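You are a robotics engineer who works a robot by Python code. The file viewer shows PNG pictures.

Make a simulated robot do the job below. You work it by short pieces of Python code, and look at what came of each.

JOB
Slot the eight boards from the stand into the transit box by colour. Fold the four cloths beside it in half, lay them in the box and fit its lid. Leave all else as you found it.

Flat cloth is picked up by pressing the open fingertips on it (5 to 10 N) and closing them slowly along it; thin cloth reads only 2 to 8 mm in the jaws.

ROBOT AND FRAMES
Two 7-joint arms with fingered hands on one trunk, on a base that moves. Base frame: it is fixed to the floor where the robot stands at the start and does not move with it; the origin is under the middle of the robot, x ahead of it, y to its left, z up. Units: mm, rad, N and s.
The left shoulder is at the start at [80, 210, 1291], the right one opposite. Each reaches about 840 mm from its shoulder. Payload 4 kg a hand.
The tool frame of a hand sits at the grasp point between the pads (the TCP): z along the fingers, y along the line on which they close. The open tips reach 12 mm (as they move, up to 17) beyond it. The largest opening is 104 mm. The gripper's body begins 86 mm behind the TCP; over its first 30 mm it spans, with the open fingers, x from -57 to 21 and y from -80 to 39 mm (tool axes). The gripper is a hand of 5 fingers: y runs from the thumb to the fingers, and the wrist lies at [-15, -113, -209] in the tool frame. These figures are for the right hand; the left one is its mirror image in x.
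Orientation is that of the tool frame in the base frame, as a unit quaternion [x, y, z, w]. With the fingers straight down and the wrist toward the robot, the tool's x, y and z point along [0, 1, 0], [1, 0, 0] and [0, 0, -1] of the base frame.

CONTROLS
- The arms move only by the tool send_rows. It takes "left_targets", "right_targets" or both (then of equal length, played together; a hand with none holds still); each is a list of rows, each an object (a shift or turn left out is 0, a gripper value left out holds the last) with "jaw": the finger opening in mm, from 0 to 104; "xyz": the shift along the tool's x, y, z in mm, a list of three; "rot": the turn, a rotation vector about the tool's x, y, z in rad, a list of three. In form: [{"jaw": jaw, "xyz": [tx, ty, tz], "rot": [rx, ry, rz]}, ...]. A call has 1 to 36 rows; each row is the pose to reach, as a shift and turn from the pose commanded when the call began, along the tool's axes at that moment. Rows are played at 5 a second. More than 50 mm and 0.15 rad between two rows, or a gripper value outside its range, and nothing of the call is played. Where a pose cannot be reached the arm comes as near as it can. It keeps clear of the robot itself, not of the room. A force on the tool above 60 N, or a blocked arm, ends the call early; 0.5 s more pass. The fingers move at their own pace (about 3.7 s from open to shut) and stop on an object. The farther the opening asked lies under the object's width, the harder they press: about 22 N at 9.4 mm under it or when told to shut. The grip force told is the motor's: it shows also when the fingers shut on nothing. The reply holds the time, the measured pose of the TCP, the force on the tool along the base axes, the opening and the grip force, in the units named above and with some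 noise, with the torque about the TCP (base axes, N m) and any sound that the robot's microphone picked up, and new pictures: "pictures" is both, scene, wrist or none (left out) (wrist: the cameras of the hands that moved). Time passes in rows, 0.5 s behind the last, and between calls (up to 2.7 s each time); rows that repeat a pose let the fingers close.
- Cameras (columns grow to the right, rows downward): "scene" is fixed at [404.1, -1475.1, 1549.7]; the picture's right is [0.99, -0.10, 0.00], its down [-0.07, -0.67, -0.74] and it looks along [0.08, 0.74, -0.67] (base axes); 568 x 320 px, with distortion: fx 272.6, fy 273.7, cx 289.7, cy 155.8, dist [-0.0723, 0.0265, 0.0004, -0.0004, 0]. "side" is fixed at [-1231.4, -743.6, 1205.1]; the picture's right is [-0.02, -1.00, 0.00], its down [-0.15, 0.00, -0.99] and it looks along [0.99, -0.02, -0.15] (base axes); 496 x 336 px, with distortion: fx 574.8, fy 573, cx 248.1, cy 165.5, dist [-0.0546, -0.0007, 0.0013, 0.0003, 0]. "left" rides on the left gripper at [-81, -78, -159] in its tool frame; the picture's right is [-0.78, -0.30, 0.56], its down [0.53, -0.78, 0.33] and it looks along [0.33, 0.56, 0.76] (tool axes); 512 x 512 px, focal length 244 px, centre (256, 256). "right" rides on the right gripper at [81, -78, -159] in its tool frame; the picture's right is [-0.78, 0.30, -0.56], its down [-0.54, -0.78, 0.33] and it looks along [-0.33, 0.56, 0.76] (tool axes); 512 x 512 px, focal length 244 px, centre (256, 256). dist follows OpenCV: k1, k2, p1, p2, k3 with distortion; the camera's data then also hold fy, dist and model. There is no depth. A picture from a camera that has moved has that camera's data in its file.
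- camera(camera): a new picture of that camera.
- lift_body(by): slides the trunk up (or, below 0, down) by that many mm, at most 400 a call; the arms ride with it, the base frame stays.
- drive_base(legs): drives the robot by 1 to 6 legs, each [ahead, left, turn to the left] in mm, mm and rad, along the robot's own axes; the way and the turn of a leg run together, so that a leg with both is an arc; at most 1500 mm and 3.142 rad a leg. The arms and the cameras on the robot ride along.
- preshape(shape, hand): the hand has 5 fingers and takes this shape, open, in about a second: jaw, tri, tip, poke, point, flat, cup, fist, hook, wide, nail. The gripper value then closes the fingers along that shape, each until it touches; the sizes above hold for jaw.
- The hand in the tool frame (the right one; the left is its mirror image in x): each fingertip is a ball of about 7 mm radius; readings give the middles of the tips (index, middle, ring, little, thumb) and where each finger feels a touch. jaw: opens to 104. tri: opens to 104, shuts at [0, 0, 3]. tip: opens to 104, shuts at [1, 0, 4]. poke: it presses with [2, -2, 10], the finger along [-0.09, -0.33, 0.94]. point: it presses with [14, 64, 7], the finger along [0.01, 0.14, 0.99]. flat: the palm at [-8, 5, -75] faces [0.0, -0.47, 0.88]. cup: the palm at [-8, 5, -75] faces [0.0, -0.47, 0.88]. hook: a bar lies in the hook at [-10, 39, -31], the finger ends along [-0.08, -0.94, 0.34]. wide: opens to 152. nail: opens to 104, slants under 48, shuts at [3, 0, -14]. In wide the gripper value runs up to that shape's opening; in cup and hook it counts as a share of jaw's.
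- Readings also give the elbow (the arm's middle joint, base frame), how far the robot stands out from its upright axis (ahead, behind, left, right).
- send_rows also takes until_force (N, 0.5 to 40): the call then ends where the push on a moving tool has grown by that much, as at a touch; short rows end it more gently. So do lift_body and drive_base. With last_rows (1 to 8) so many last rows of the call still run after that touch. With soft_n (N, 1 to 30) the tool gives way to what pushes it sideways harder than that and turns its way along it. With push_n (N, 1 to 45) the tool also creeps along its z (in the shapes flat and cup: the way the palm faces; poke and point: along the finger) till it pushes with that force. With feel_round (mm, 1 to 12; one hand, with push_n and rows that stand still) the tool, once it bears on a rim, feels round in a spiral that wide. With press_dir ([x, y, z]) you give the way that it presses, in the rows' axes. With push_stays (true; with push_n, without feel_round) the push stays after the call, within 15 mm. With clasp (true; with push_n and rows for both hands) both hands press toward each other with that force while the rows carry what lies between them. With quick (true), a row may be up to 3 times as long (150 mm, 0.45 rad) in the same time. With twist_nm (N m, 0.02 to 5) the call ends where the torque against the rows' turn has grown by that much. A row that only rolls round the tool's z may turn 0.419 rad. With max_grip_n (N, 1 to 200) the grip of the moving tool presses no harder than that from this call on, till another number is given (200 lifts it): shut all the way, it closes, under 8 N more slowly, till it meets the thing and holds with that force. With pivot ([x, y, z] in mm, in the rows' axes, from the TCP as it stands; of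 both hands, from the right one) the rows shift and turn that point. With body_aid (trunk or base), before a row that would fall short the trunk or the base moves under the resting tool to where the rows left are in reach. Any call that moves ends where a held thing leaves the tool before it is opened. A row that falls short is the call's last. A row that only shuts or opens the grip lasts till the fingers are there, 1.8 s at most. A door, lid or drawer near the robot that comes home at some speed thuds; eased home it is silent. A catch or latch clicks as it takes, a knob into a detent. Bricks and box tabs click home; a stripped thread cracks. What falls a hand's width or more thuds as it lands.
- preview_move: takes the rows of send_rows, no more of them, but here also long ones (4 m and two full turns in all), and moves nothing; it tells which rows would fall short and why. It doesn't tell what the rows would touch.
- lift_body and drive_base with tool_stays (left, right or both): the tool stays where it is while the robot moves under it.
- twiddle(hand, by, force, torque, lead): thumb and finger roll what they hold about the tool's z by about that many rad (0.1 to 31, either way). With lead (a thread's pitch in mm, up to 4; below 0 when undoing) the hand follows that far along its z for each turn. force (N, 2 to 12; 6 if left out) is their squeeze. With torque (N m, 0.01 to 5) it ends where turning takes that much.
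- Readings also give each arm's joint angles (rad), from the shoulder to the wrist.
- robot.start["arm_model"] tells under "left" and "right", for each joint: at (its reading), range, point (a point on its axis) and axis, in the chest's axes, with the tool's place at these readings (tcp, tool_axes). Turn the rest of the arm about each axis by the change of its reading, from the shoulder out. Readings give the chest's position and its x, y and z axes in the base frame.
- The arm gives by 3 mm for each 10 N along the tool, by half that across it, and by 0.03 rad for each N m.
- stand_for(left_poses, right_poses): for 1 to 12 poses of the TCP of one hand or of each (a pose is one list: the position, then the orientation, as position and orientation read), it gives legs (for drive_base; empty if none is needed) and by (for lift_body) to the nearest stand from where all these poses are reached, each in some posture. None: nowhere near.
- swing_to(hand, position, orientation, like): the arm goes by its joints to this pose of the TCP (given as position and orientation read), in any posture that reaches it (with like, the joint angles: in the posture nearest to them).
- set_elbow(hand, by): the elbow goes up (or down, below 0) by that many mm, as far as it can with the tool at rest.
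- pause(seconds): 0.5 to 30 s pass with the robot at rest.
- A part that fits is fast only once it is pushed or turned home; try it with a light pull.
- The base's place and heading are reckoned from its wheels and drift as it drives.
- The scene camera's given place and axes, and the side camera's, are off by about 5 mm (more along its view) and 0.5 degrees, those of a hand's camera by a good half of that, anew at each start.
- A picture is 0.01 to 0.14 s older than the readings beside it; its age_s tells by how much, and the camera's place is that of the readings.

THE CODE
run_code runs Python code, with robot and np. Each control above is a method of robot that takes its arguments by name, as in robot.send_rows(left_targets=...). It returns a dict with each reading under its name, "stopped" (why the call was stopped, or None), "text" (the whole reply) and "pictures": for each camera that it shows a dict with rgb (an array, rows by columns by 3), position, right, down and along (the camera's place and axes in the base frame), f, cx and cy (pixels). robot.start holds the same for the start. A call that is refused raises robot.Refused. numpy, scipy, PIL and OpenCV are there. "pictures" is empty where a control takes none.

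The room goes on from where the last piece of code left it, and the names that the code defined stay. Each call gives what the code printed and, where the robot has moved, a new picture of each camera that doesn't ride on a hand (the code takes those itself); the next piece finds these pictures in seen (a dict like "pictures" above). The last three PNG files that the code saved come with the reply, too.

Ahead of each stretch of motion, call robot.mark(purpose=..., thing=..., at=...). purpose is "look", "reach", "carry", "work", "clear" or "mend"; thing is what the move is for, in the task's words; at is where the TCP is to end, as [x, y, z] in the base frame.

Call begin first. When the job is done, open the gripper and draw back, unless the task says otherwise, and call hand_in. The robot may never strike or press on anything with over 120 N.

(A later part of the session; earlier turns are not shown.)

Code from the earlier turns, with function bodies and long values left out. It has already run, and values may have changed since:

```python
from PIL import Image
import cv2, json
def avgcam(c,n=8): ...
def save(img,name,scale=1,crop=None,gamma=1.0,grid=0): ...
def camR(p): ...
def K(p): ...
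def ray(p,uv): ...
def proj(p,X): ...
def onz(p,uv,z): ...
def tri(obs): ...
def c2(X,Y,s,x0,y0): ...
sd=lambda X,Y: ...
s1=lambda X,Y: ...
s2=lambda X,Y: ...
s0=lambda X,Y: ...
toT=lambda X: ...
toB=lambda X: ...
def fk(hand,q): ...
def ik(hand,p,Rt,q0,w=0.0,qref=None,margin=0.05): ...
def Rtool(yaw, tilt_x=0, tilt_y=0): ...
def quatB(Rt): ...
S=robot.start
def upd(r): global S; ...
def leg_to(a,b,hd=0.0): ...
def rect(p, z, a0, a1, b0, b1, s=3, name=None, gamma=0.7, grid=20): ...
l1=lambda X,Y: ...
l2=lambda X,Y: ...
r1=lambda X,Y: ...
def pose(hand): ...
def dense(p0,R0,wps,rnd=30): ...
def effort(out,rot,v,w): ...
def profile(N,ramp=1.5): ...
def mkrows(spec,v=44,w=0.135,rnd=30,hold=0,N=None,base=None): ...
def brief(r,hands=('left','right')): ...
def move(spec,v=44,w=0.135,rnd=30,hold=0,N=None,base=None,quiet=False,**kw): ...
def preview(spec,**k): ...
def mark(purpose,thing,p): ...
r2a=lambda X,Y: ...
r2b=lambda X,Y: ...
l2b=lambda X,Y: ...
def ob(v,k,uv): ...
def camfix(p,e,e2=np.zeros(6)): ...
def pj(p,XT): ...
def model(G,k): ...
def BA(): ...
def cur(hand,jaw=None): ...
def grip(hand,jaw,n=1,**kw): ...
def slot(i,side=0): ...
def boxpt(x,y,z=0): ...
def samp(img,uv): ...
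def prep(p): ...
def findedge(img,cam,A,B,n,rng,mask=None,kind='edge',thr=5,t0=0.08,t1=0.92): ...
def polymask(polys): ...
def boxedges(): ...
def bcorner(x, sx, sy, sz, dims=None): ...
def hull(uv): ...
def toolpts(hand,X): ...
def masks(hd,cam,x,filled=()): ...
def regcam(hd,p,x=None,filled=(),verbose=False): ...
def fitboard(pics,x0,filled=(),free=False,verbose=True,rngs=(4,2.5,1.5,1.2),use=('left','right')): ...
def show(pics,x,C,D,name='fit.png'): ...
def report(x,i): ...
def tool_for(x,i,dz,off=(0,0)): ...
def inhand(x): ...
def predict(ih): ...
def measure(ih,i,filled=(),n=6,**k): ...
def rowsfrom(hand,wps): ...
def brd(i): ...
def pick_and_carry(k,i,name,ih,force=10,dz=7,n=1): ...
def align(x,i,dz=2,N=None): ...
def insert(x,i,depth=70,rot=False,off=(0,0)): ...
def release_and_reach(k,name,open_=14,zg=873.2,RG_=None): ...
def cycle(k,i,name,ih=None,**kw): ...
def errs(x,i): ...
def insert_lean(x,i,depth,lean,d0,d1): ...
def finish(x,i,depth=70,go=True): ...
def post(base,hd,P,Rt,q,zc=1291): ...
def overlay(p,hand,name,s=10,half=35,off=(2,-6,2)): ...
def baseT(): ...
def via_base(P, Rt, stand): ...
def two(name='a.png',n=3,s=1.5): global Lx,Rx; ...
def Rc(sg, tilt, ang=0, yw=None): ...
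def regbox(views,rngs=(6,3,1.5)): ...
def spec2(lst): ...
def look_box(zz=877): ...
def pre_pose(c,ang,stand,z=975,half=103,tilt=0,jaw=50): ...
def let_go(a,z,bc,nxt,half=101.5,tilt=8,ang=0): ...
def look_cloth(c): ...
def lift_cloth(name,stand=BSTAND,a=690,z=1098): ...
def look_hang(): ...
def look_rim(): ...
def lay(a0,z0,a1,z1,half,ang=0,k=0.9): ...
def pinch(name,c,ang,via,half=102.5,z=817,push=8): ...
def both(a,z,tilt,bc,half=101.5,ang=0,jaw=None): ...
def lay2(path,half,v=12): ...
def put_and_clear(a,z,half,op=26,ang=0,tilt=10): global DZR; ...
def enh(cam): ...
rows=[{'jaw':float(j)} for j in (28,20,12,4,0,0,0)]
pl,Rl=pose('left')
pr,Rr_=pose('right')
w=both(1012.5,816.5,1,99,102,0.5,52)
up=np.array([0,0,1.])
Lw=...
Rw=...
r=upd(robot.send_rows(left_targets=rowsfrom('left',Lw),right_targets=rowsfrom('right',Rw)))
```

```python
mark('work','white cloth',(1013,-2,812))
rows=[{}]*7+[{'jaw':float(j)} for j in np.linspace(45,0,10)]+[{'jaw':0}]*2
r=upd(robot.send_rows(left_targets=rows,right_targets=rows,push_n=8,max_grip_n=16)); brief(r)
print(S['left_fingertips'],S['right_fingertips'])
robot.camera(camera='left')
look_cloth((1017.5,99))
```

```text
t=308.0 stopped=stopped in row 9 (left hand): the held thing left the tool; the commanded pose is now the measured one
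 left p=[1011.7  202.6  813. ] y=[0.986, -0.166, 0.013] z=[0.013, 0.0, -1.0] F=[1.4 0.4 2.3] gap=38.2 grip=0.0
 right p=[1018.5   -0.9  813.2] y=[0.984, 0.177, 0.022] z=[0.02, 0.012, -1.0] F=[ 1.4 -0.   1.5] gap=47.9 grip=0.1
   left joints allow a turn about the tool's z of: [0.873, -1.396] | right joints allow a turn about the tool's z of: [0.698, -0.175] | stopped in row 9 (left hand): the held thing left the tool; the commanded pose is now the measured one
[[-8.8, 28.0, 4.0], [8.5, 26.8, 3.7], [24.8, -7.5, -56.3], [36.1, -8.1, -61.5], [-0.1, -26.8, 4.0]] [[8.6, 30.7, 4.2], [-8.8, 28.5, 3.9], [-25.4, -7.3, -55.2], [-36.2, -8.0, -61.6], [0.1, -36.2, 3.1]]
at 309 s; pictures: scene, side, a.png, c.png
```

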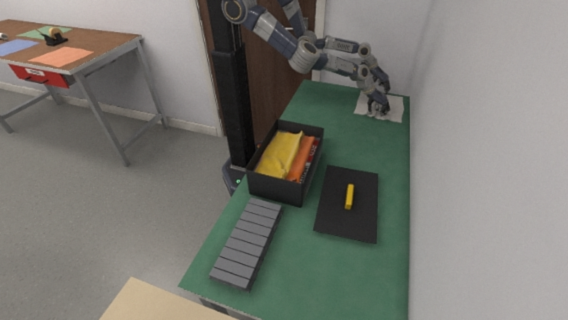

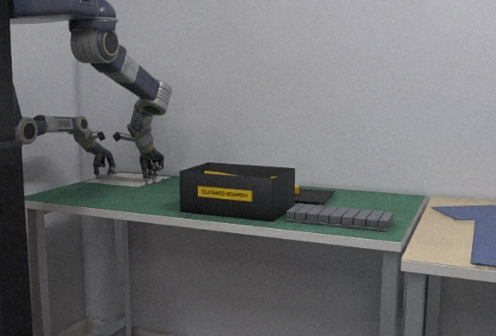

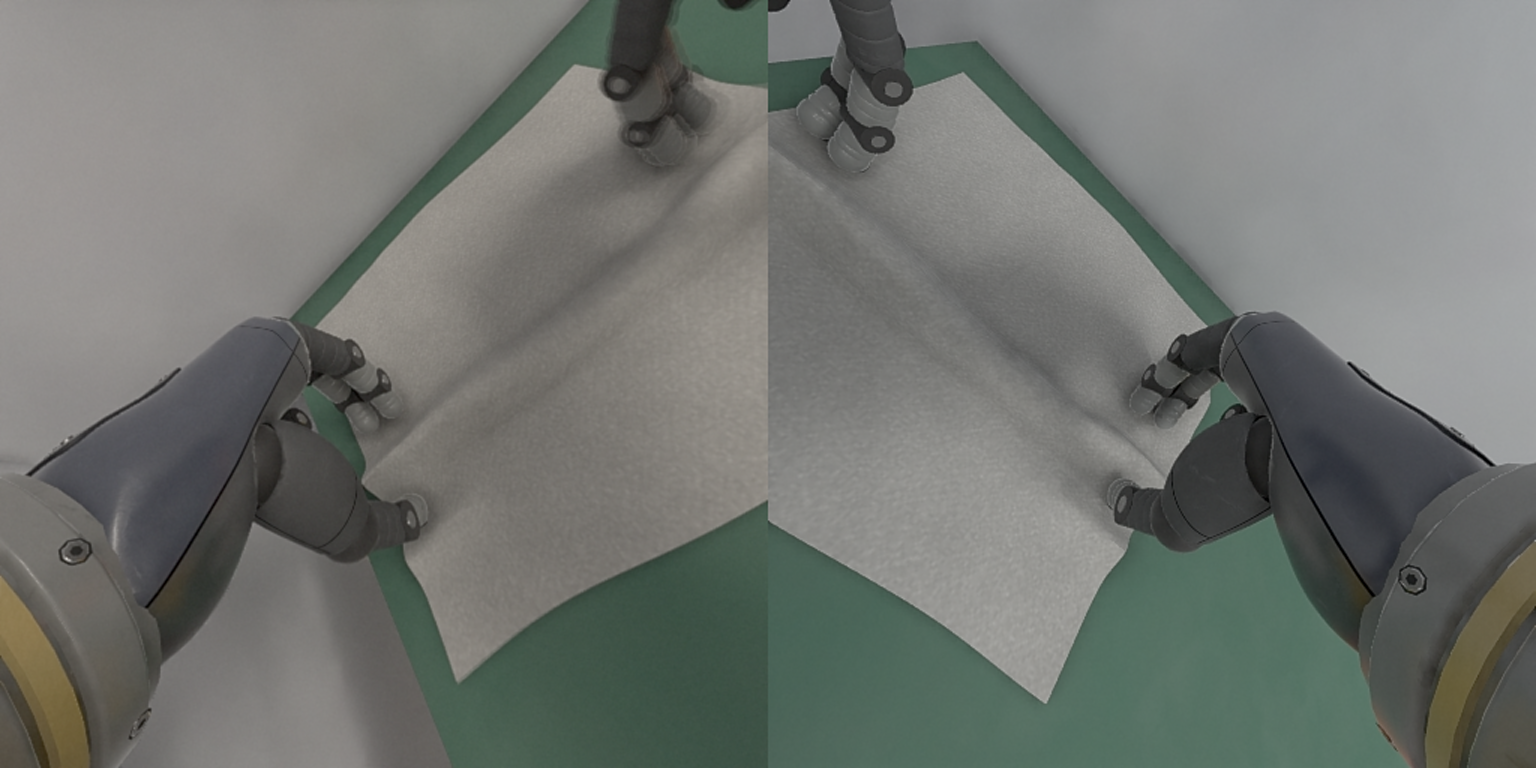

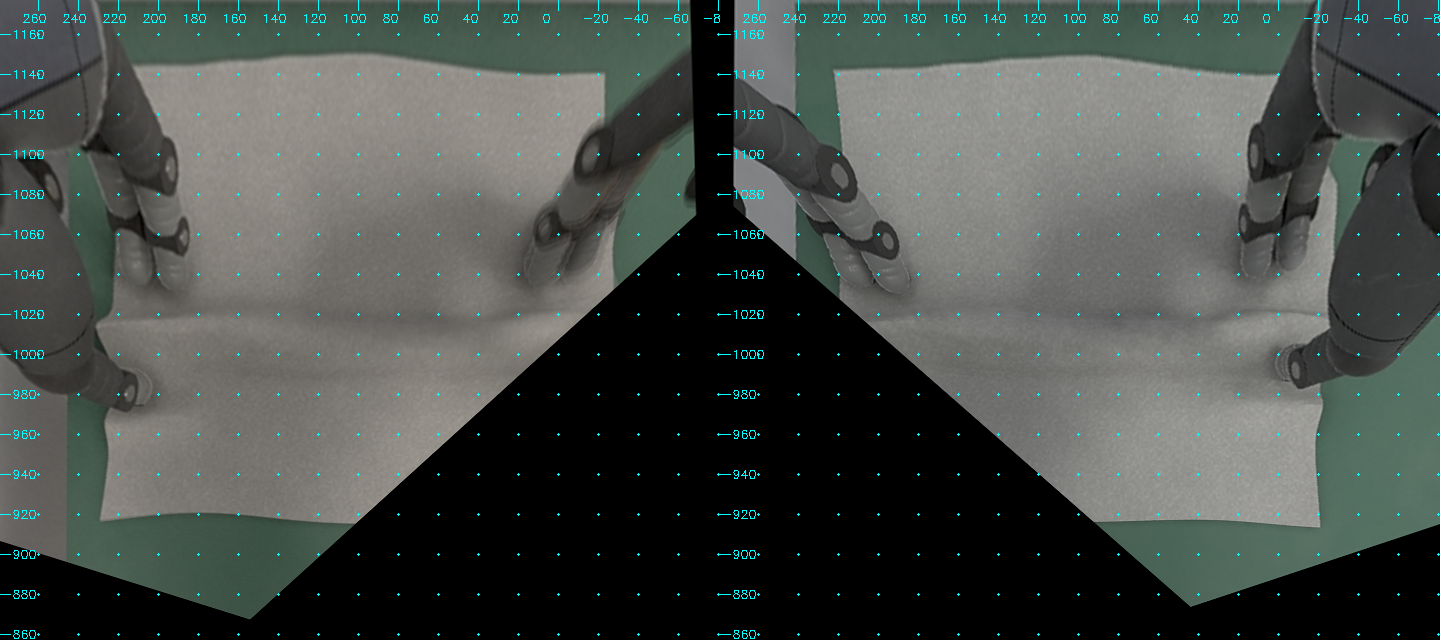

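```python
print(S['text'])
rows=[{'jaw':0}]*3
r=upd(robot.send_rows(left_targets=rows,right_targets=rows,max_grip_n=16)); brief(r)
print(S['text'])
robot.camera(camera='left')
look_cloth((1017.5,99))
```

```text
t: 308.0
left_position: [1006.6, -226.4, 813.0]
left_orientation: [0.881, 0.473, 0.004, 0.005]
left_contact_force: [1.4, -0.2, 2.3]
left_mean force: [-2.27, 0.73, 7.59]
left_torque: [-0.16, 0.04, -0.13]
left_finger_gap: 38.2
left_grasp_force: 0.0
left_shape: tri
left_fingertips: [[-8.8, 28.0, 4.0], [8.5, 26.8, 3.7], [24.8, -7.5, -56.3], [36.1, -8.1, -61.5], [-0.1, -26.8, 4.0]]
left_joint angles: [0.091, 0.583, -0.061, 0.901, 0.194, -0.838, -0.267]
left_elbow: [637.0, -35.0, 1029.0]
right_position: [930.1, -415.1, 813.2]
right_orientation: [0.787, 0.617, 0.01, 0.006]
right_contact_force: [1.3, -0.6, 1.5]
right_mean force: [-0.43, -0.27, 6.55]
right_torque: [0.04, -0.36, -0.08]
right_finger_gap: 47.9
right_grasp_force: 0.1
right_shape: tri
right_fingertips: [[8.6, 30.7, 4.2], [-8.8, 28.5, 3.9], [-25.4, -7.3, -55.2], [-36.2, -8.0, -61.6], [0.1, -36.2, 3.1]]
right_joint angles: [0.003, 1.042, -1.58, 0.634, 0.695, -0.613, 0.885]
right_elbow: [548.0, -495.0, 1139.0]
left joints allow a turn about the tool's z of: [0.873, -1.396]
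right joints allow a turn about the tool's z of: [0.698, -0.175]
trunk travel left (down, up): [-666.0, 174.0]
robot x, y, heading: [333.5, -145.0, -0.433]
stands out: [720.0, 270.0, 280.0, 300.0]
chest position: [340.0, -145.7, 1290.6]
chest axes: [[0.909, -0.4168, -0.0034], [0.4168, 0.909, -0.0001], [0.0032, -0.0013, 1.0]]
stopped in row 9 (left hand): the held thing left the tool; the commanded pose is now the measured one
t=312.1 stopped=None
 left p=[1009.5  203.3  812.4] y=[0.986, -0.166, 0.011] z=[0.011, 0.001, -1.0] F=[-0.7 -1.   3.5] gap=0.0 grip=16.1
 right p=[1016.     0.1  812.6] y=[0.984, 0.18, 0.021] z=[0.019, 0.01, -1.0] F=[-0.3  2.3  1.7] gap=0.0 grip=16.1
   left joints allow a turn about the tool's z of: [0.873, -1.396] | right joints allow a turn about the tool's z of: [0.698, -0.175]
t: 312.1
left_position: [1004.9, -224.9, 812.4]
left_orientation: [0.881, 0.473, 0.004, 0.004]
left_contact_force: [-1.0, -0.6, 3.5]
left_mean force: [-0.03, -0.14, 3.68]
left_torque: [-0.04, -0.09, 0.12]
left_finger_gap: 0.0
left_grasp_force: 16.1
left_shape: tri
left_fingertips: [[-7.9, 0.3, 3.5], [8.4, -3.4, 2.6], [23.6, -6.4, -63.8], [36.4, -5.6, -69.3], [-0.9, -14.3, 1.8]]
left_joint angles: [0.091, 0.581, -0.061, 0.901, 0.194, -0.836, -0.269]
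left_elbow: [636.0, -34.0, 1029.0]
right_position: [928.2, -413.2, 812.6]
right_orientation: [0.786, 0.618, 0.009, 0.006]
right_contact_force: [0.6, 2.2, 1.7]
right_mean force: [-1.61, 0.86, 2.86]
right_torque: [0.12, -0.09, 0.1]
right_finger_gap: 0.0
right_grasp_force: 16.1
right_shape: tri
right_fingertips: [[5.5, -1.6, 3.8], [-8.1, -2.2, 3.4], [-24.4, -8.4, -63.0], [-36.1, -8.2, -67.9], [-1.1, -14.4, 3.4]]
right_joint angles: [0.003, 1.038, -1.581, 0.635, 0.693, -0.613, 0.887]
right_elbow: [548.0, -495.0, 1139.0]
left joints allow a turn about the tool's z of: [0.873, -1.396]
right joints allow a turn about the tool's z of: [0.698, -0.175]
trunk travel left (down, up): [-666.0, 174.0]
robot x, y, heading: [333.3, -144.9, -0.433]
stands out: [700.0, 270.0, 280.0, 290.0]
chest position: [338.7, -144.8, 1290.7]
chest axes: [[0.9092, -0.4164, -0.0023], [0.4164, 0.9092, -0.0004], [0.0023, -0.0006, 1.0]]
at 312 s; pictures: scene, side, a.png, c.png
```

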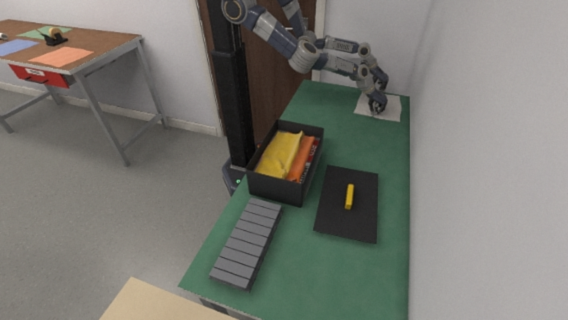

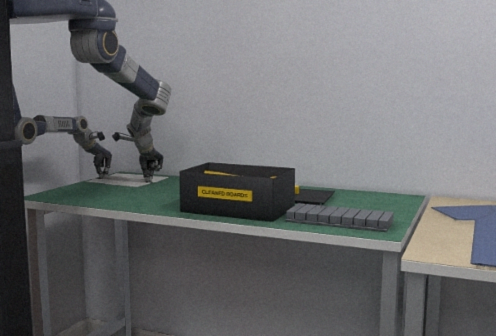

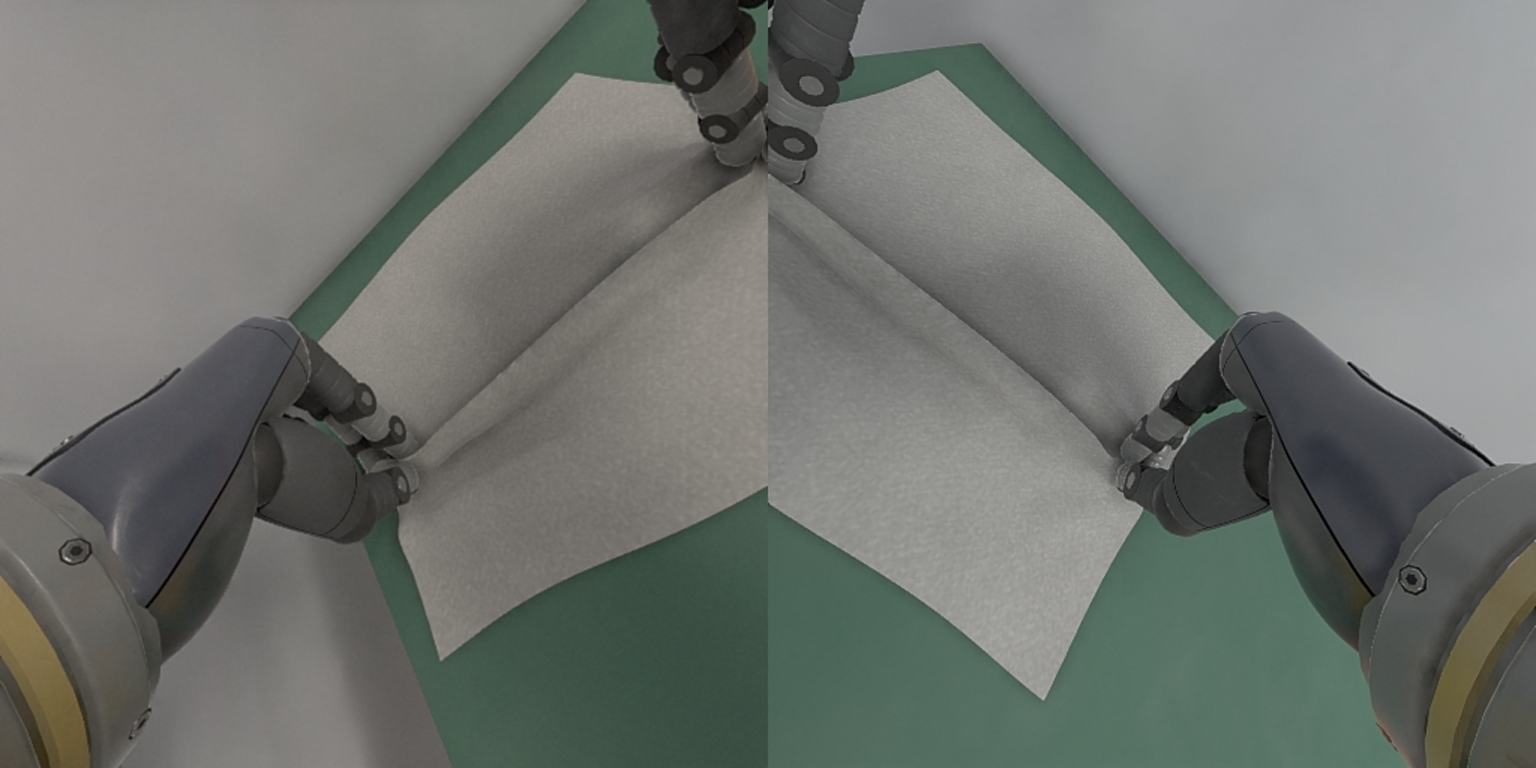

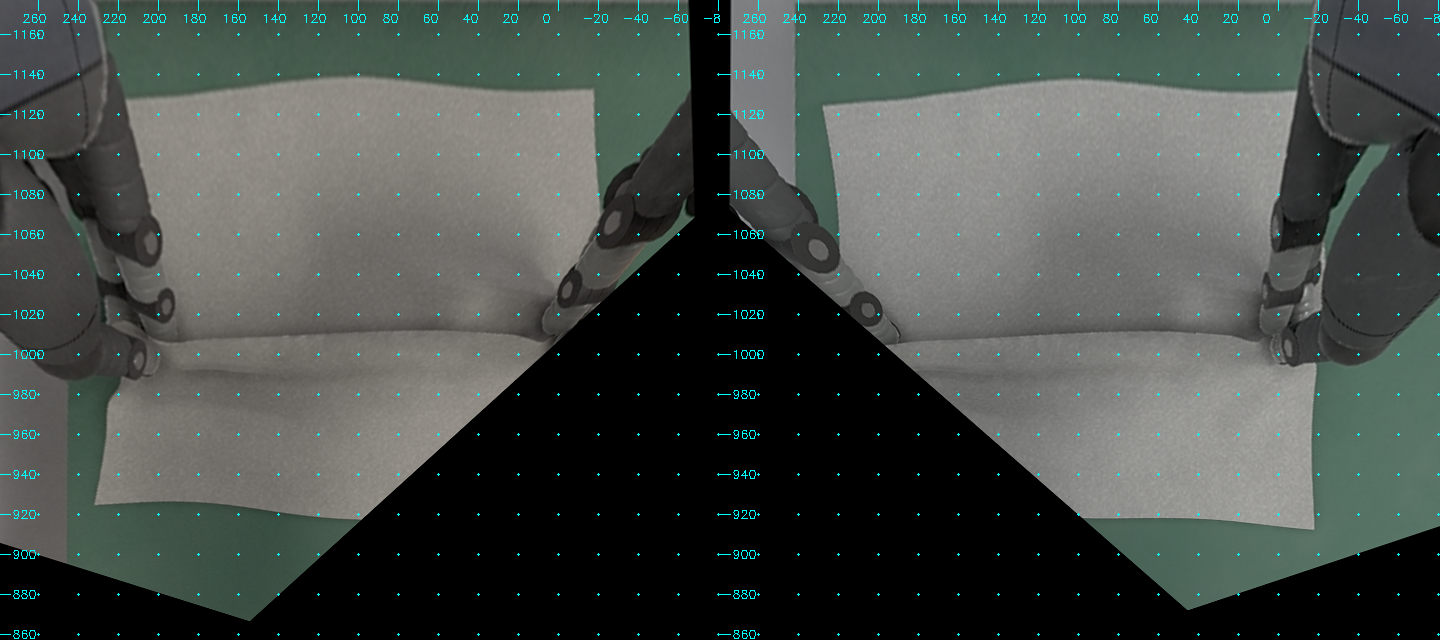

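```python
Lx=avgcam('left',10); Rx=avgcam('right',10)
def crop(im,box,s,g=0.8):
    x0,y0,x1,y1=box; a=np.asarray(im,np.float32)[y0:y1,x0:x1]; a=cv2.resize(a,None,fx=s,fy=s,interpolation=cv2.INTER_CUBIC)
    lo,hi=np.percentile(a,[1,99.8]); return (np.clip((a-lo)/(hi-lo),0,1)**g*255).astype(np.uint8)
Image.fromarray(np.hstack([crop(Lx['rgb'],(220,260,340,380),6),crop(Rx['rgb'],(172,260,292,380),6)])).save('a.png')
Sd=avgcam('side',12); Image.fromarray(crop(Sd['rgb'],(75,155,185,195),13)).save('b.png')
Sc=avgcam('scene',12); Image.fromarray(crop(Sc['rgb'],(345,80,410,130),16)).save('c.png')
```

```text
at 312 s; pictures: a.png, b.png, c.png
```

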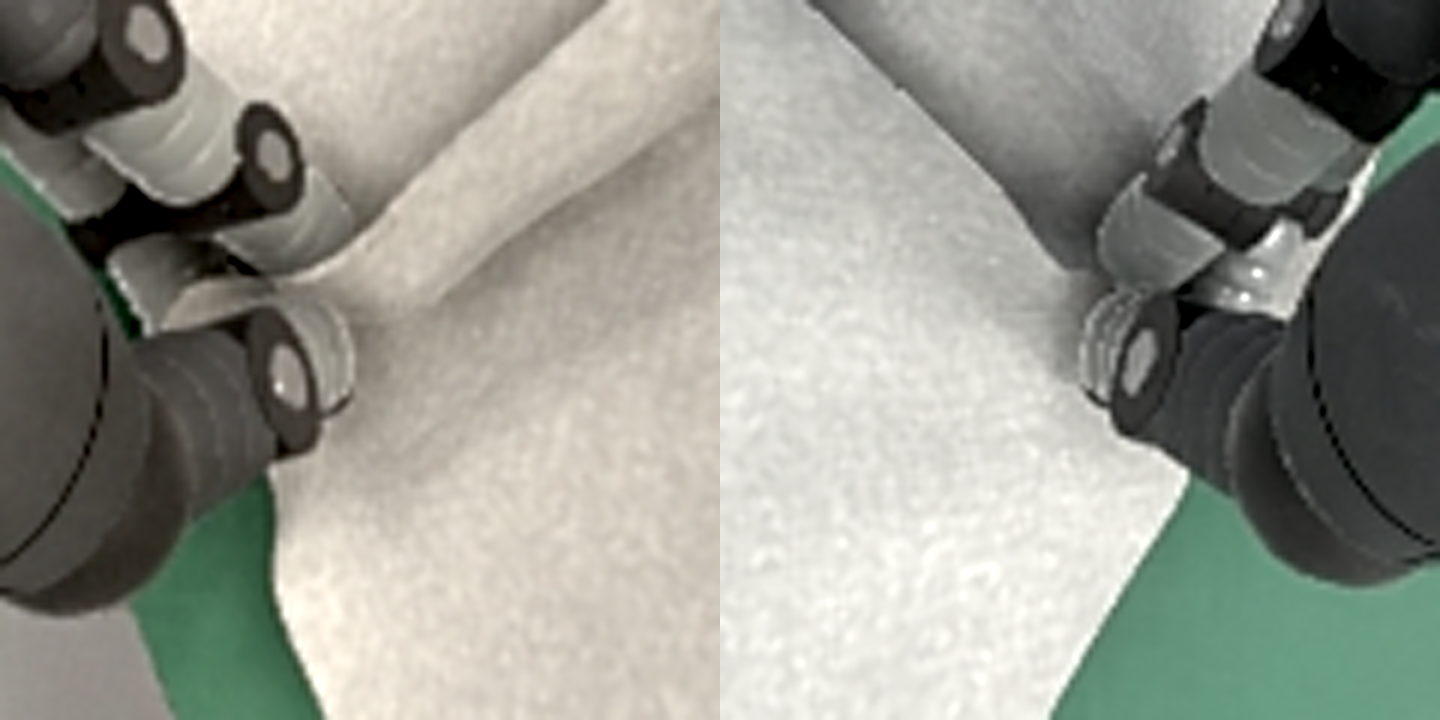

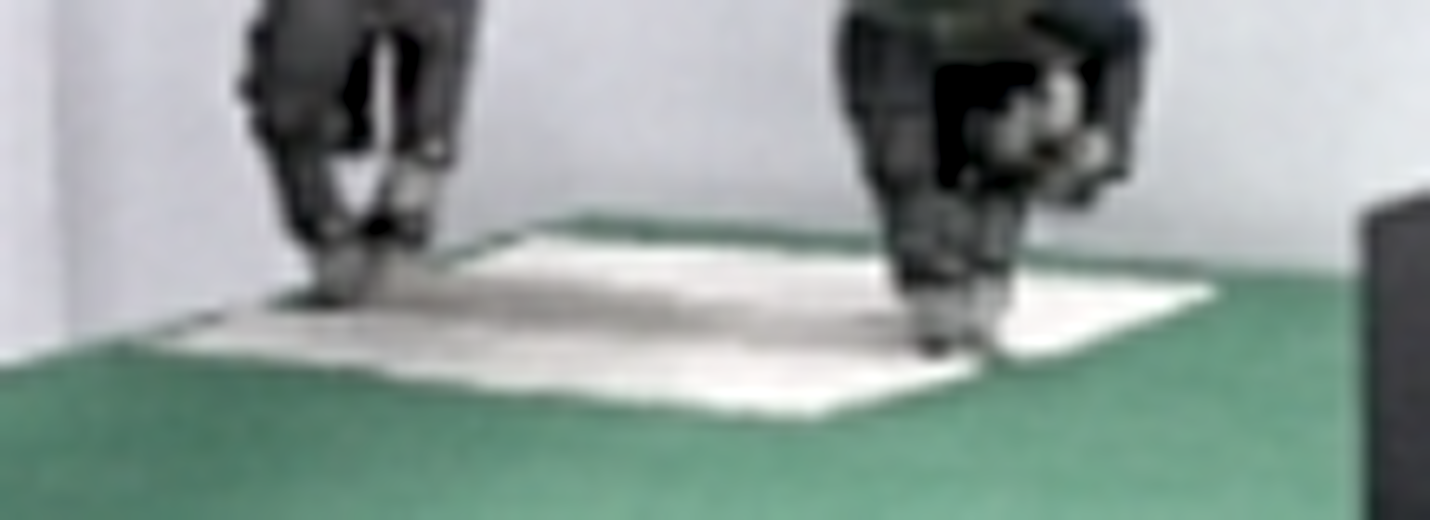

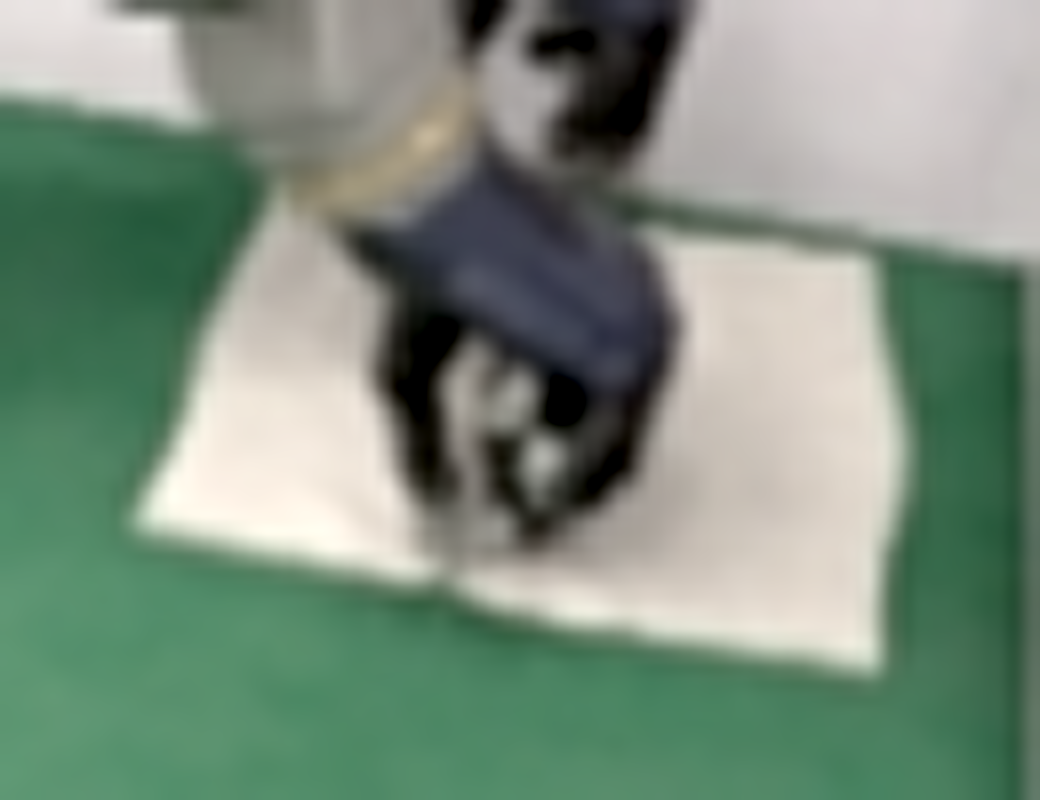

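```python
mark('mend','white cloth',(987,207,812))
rows=[{'jaw':5.*k,'xyz':[0,-22*k/6,0.4]} for k in range(1,7)]+[{'jaw':30.,'xyz':[0,-22,0.4]}]
# keep the thumb's track along -a
pl,Rl=pose('left')
for k,row in enumerate(rows):
    f=min(k+1,6)/6; row['xyz']=(Rl.T@np.array([-22*f,-3*f,-0.8])).round(2).tolist()
r=upd(robot.send_rows(left_targets=rows)); brief(r)
print(S['left_fingertips'],S['right_fingertips'])
robot.camera(camera='left')
look_cloth((1017.5,99))
```

```text
t=314.9 stopped=None
 left p=[987.5 199.6 811.3] y=[0.986, -0.166, 0.01] z=[0.01, -0.0, -1.0] F=[0.1 1.2 3.2] gap=19.6 grip=1.7
 right p=[1016.1    0.5  812.8] y=[0.984, 0.18, 0.021] z=[0.019, 0.01, -1.0] F=[-0.5  1.6  2.6] gap=0.0 grip=16.0
   left joints allow a turn about the tool's z of: [1.047, -1.571]
[[-7.3, 12.7, 3.0], [9.0, 16.2, 3.0], [23.6, -6.9, -63.5], [35.9, -6.8, -67.7], [-0.5, -13.4, 1.0]] [[3.0, -0.5, 2.3], [-8.1, -2.2, 3.4], [-25.0, -4.4, -65.6], [-37.7, -6.0, -70.9], [-1.1, -14.4, 3.4]]
at 315 s; pictures: scene, side, a.png, c.png
```

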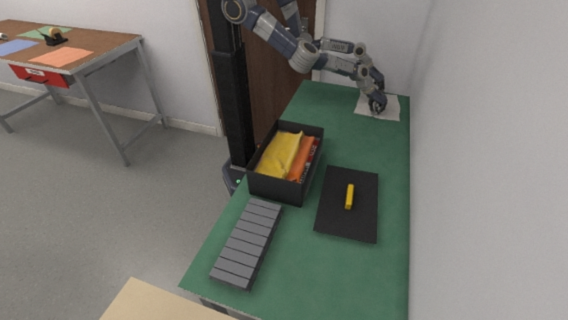

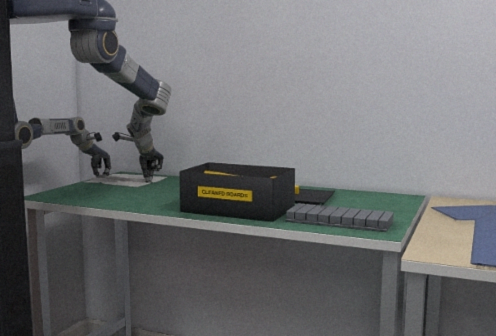

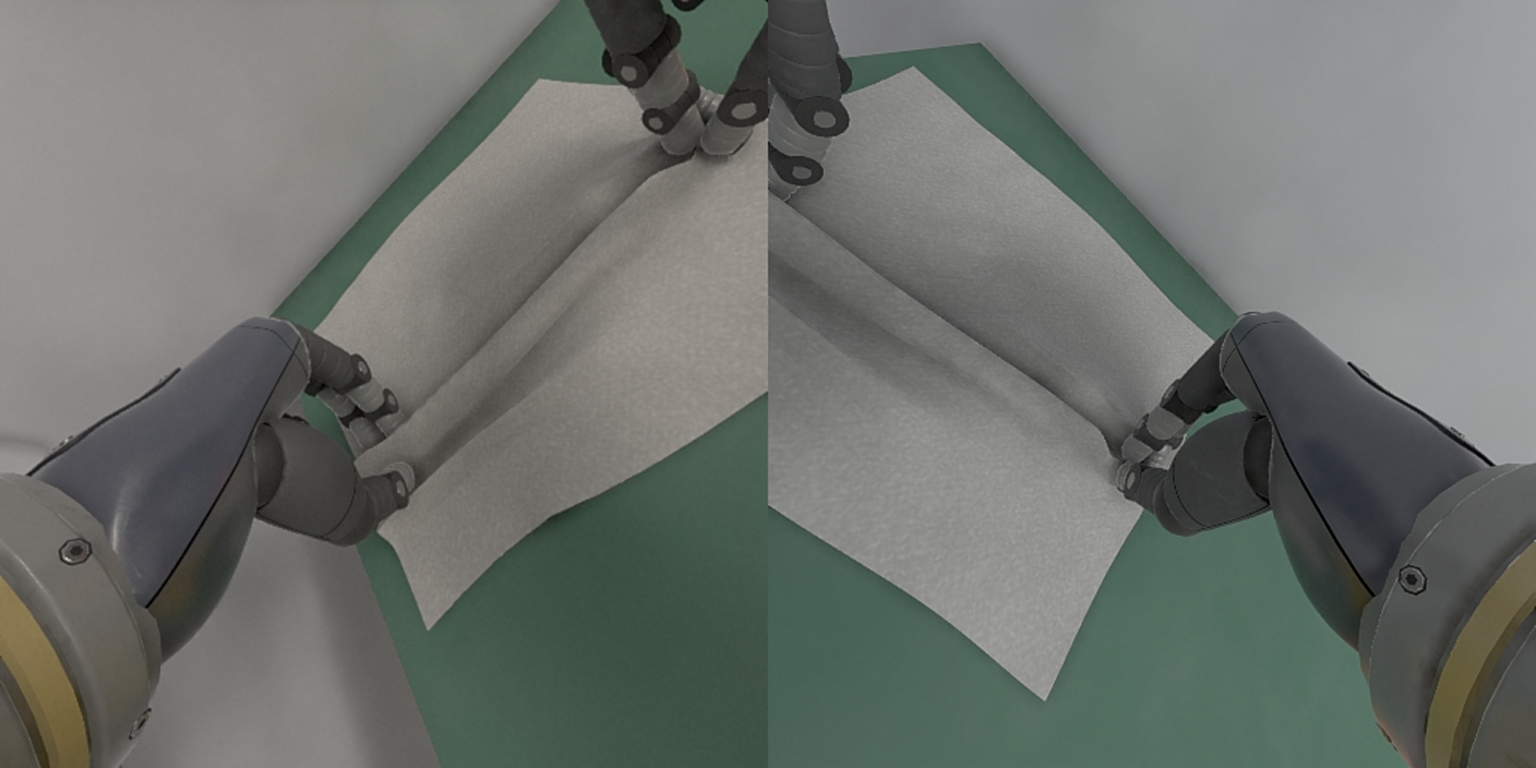

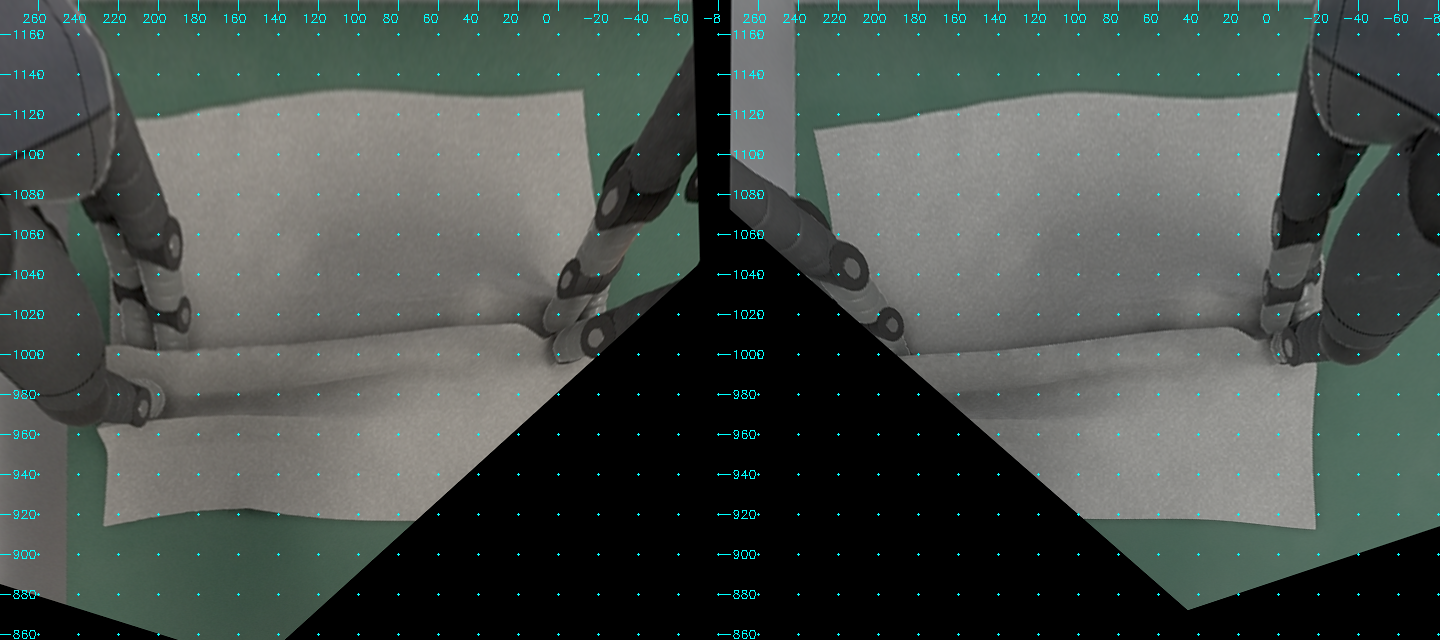

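```python
mark('mend','white cloth',(1001,200,820.5))
pl,Rl=pose('left')
tg=np.array([1001,200.5,820.5])
wps=[(pl+[2,0,6],Rl,30),(pl+[7,0,9],Rl,30),(tg,Rl,30),(tg,Rl,0),(tg,Rl,0)]
r=upd(robot.send_rows(left_targets=rowsfrom('left',wps),max_grip_n=16)); brief(r)
print(S['left_fingertips'],S['right_fingertips'])
robot.camera(camera='left')
look_cloth((1017.5,99))
Image.fromarray(np.hstack([crop(Lx['rgb'],(220,260,340,380),6),crop(Rx['rgb'],(172,260,292,380),6)])).save('b.png')
```

```text
t=318.6 stopped=None
 left p=[1000.7  199.7  819.8] y=[0.986, -0.166, 0.01] z=[0.01, -0.0, -1.0] F=[ 0.8 -0.8  1.4] gap=0.0 grip=16.3
 right p=[1016.2    0.7  812.8] y=[0.984, 0.18, 0.022] z=[0.02, 0.012, -1.0] F=[-0.6  2.1  2.8] gap=0.0 grip=16.5
   left joints allow a turn about the tool's z of: [1.047, -1.571]
[[-8.1, 3.7, 3.5], [7.3, -0.3, 3.5], [25.1, -6.8, -62.0], [35.9, -7.5, -66.9], [-2.0, -9.5, 2.2]] [[3.0, -0.5, 2.3], [-8.1, -2.2, 3.4], [-25.0, -4.4, -65.6], [-37.7, -6.0, -70.9], [-0.6, -15.1, 2.4]]
at 319 s; pictures: scene, side, a.png, c.png, b.png
```

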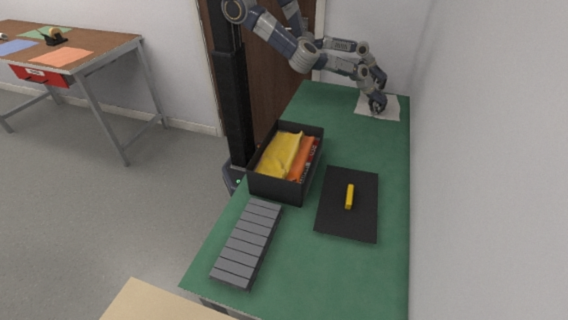

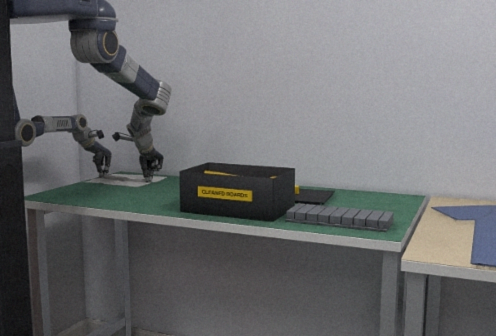

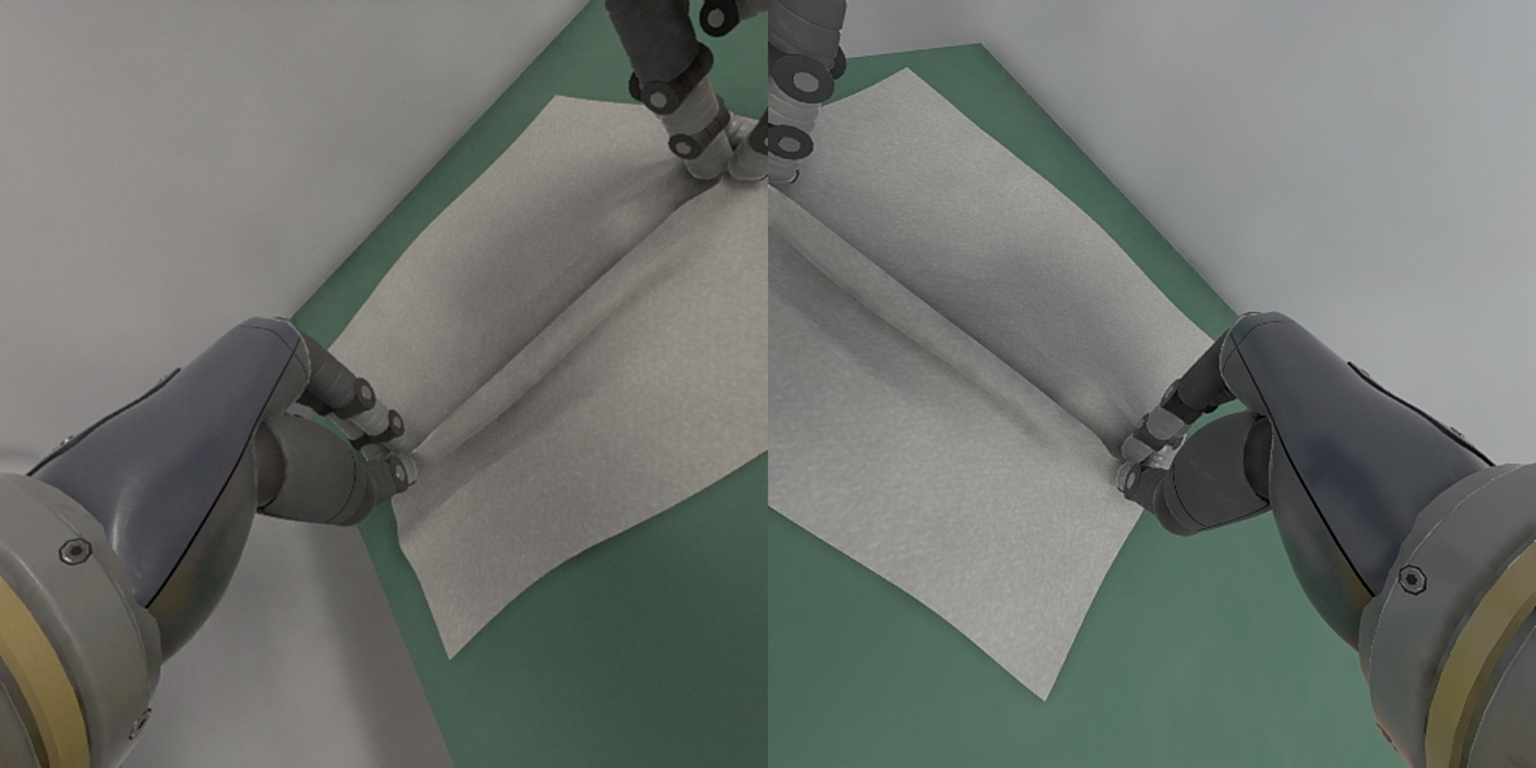

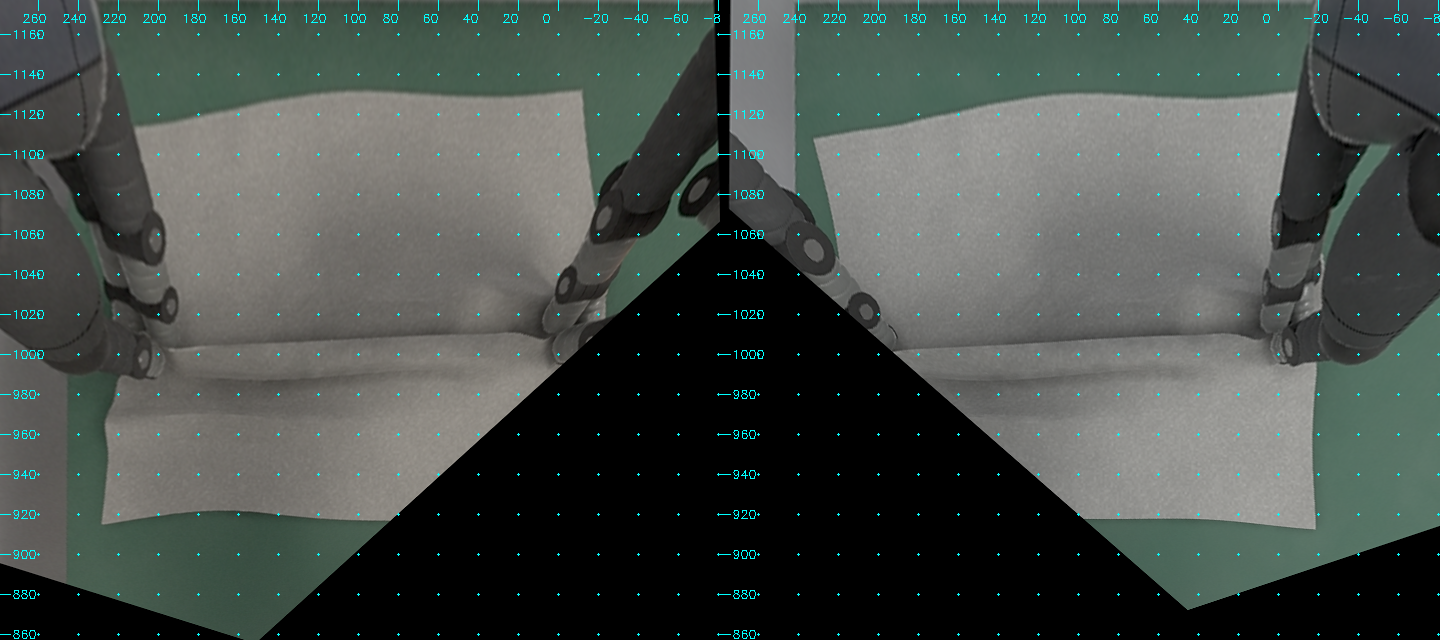

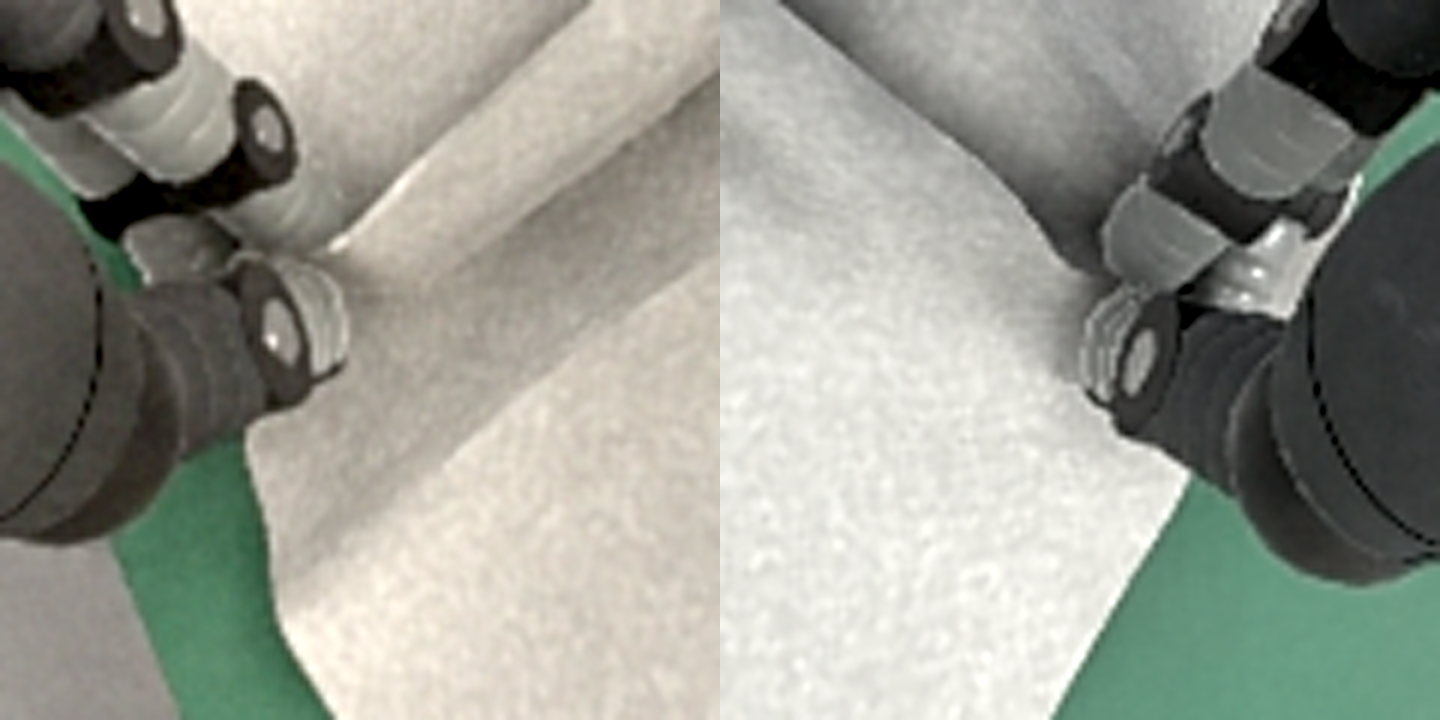

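```python
HF=101.0
mark('work','white cloth',(1008,-1,866))
pl,Rl=pose('left');pr,Rr_=pose('right')
w=both(1008,866,3,100,HF,2.0)
spec={'left':[(pl+up*14,Rl),w[0][:2]],'right':[(pr+up*18,Rr_),w[1][:2]]}
r=move(spec,v=12,rnd=[5,0])
print(S['left_fingertips'],S['right_fingertips'])
look_cloth((1017.5,99))
Sd=avgcam('side',8); Image.fromarray(crop(Sd['rgb'],(75,135,185,195),12)).save('b.png')
```

```text
t=320.3 stopped=None
 left p=[1004.9  200.3  866.2] y=[0.988, -0.143, 0.051] z=[0.052, 0.003, -0.999] F=[ 2.4 -3.5 -1.2] gap=0.0 grip=16.1
 right p=[1012.1   -2.1  865. ] y=[0.977, 0.208, 0.055] z=[0.057, -0.002, -0.998] F=[-1.6  3.2 -2.7] gap=0.0 grip=15.8
   left joints allow a turn about the tool's z of: [1.222, -1.745] | right joints allow a turn about the tool's z of: [1.047, -0.349]
[[-6.2, 4.4, 4.9], [8.2, -0.9, 4.1], [24.7, -4.2, -64.4], [37.5, -5.5, -69.2], [-3.5, -8.4, 3.0]] [[3.0, -0.5, 2.3], [-8.1, -2.2, 3.4], [-25.0, -4.4, -65.6], [-37.7, -6.0, -70.9], [-0.6, -15.1, 2.4]]
at 320 s; pictures: scene, side, a.png, c.png, b.png
```

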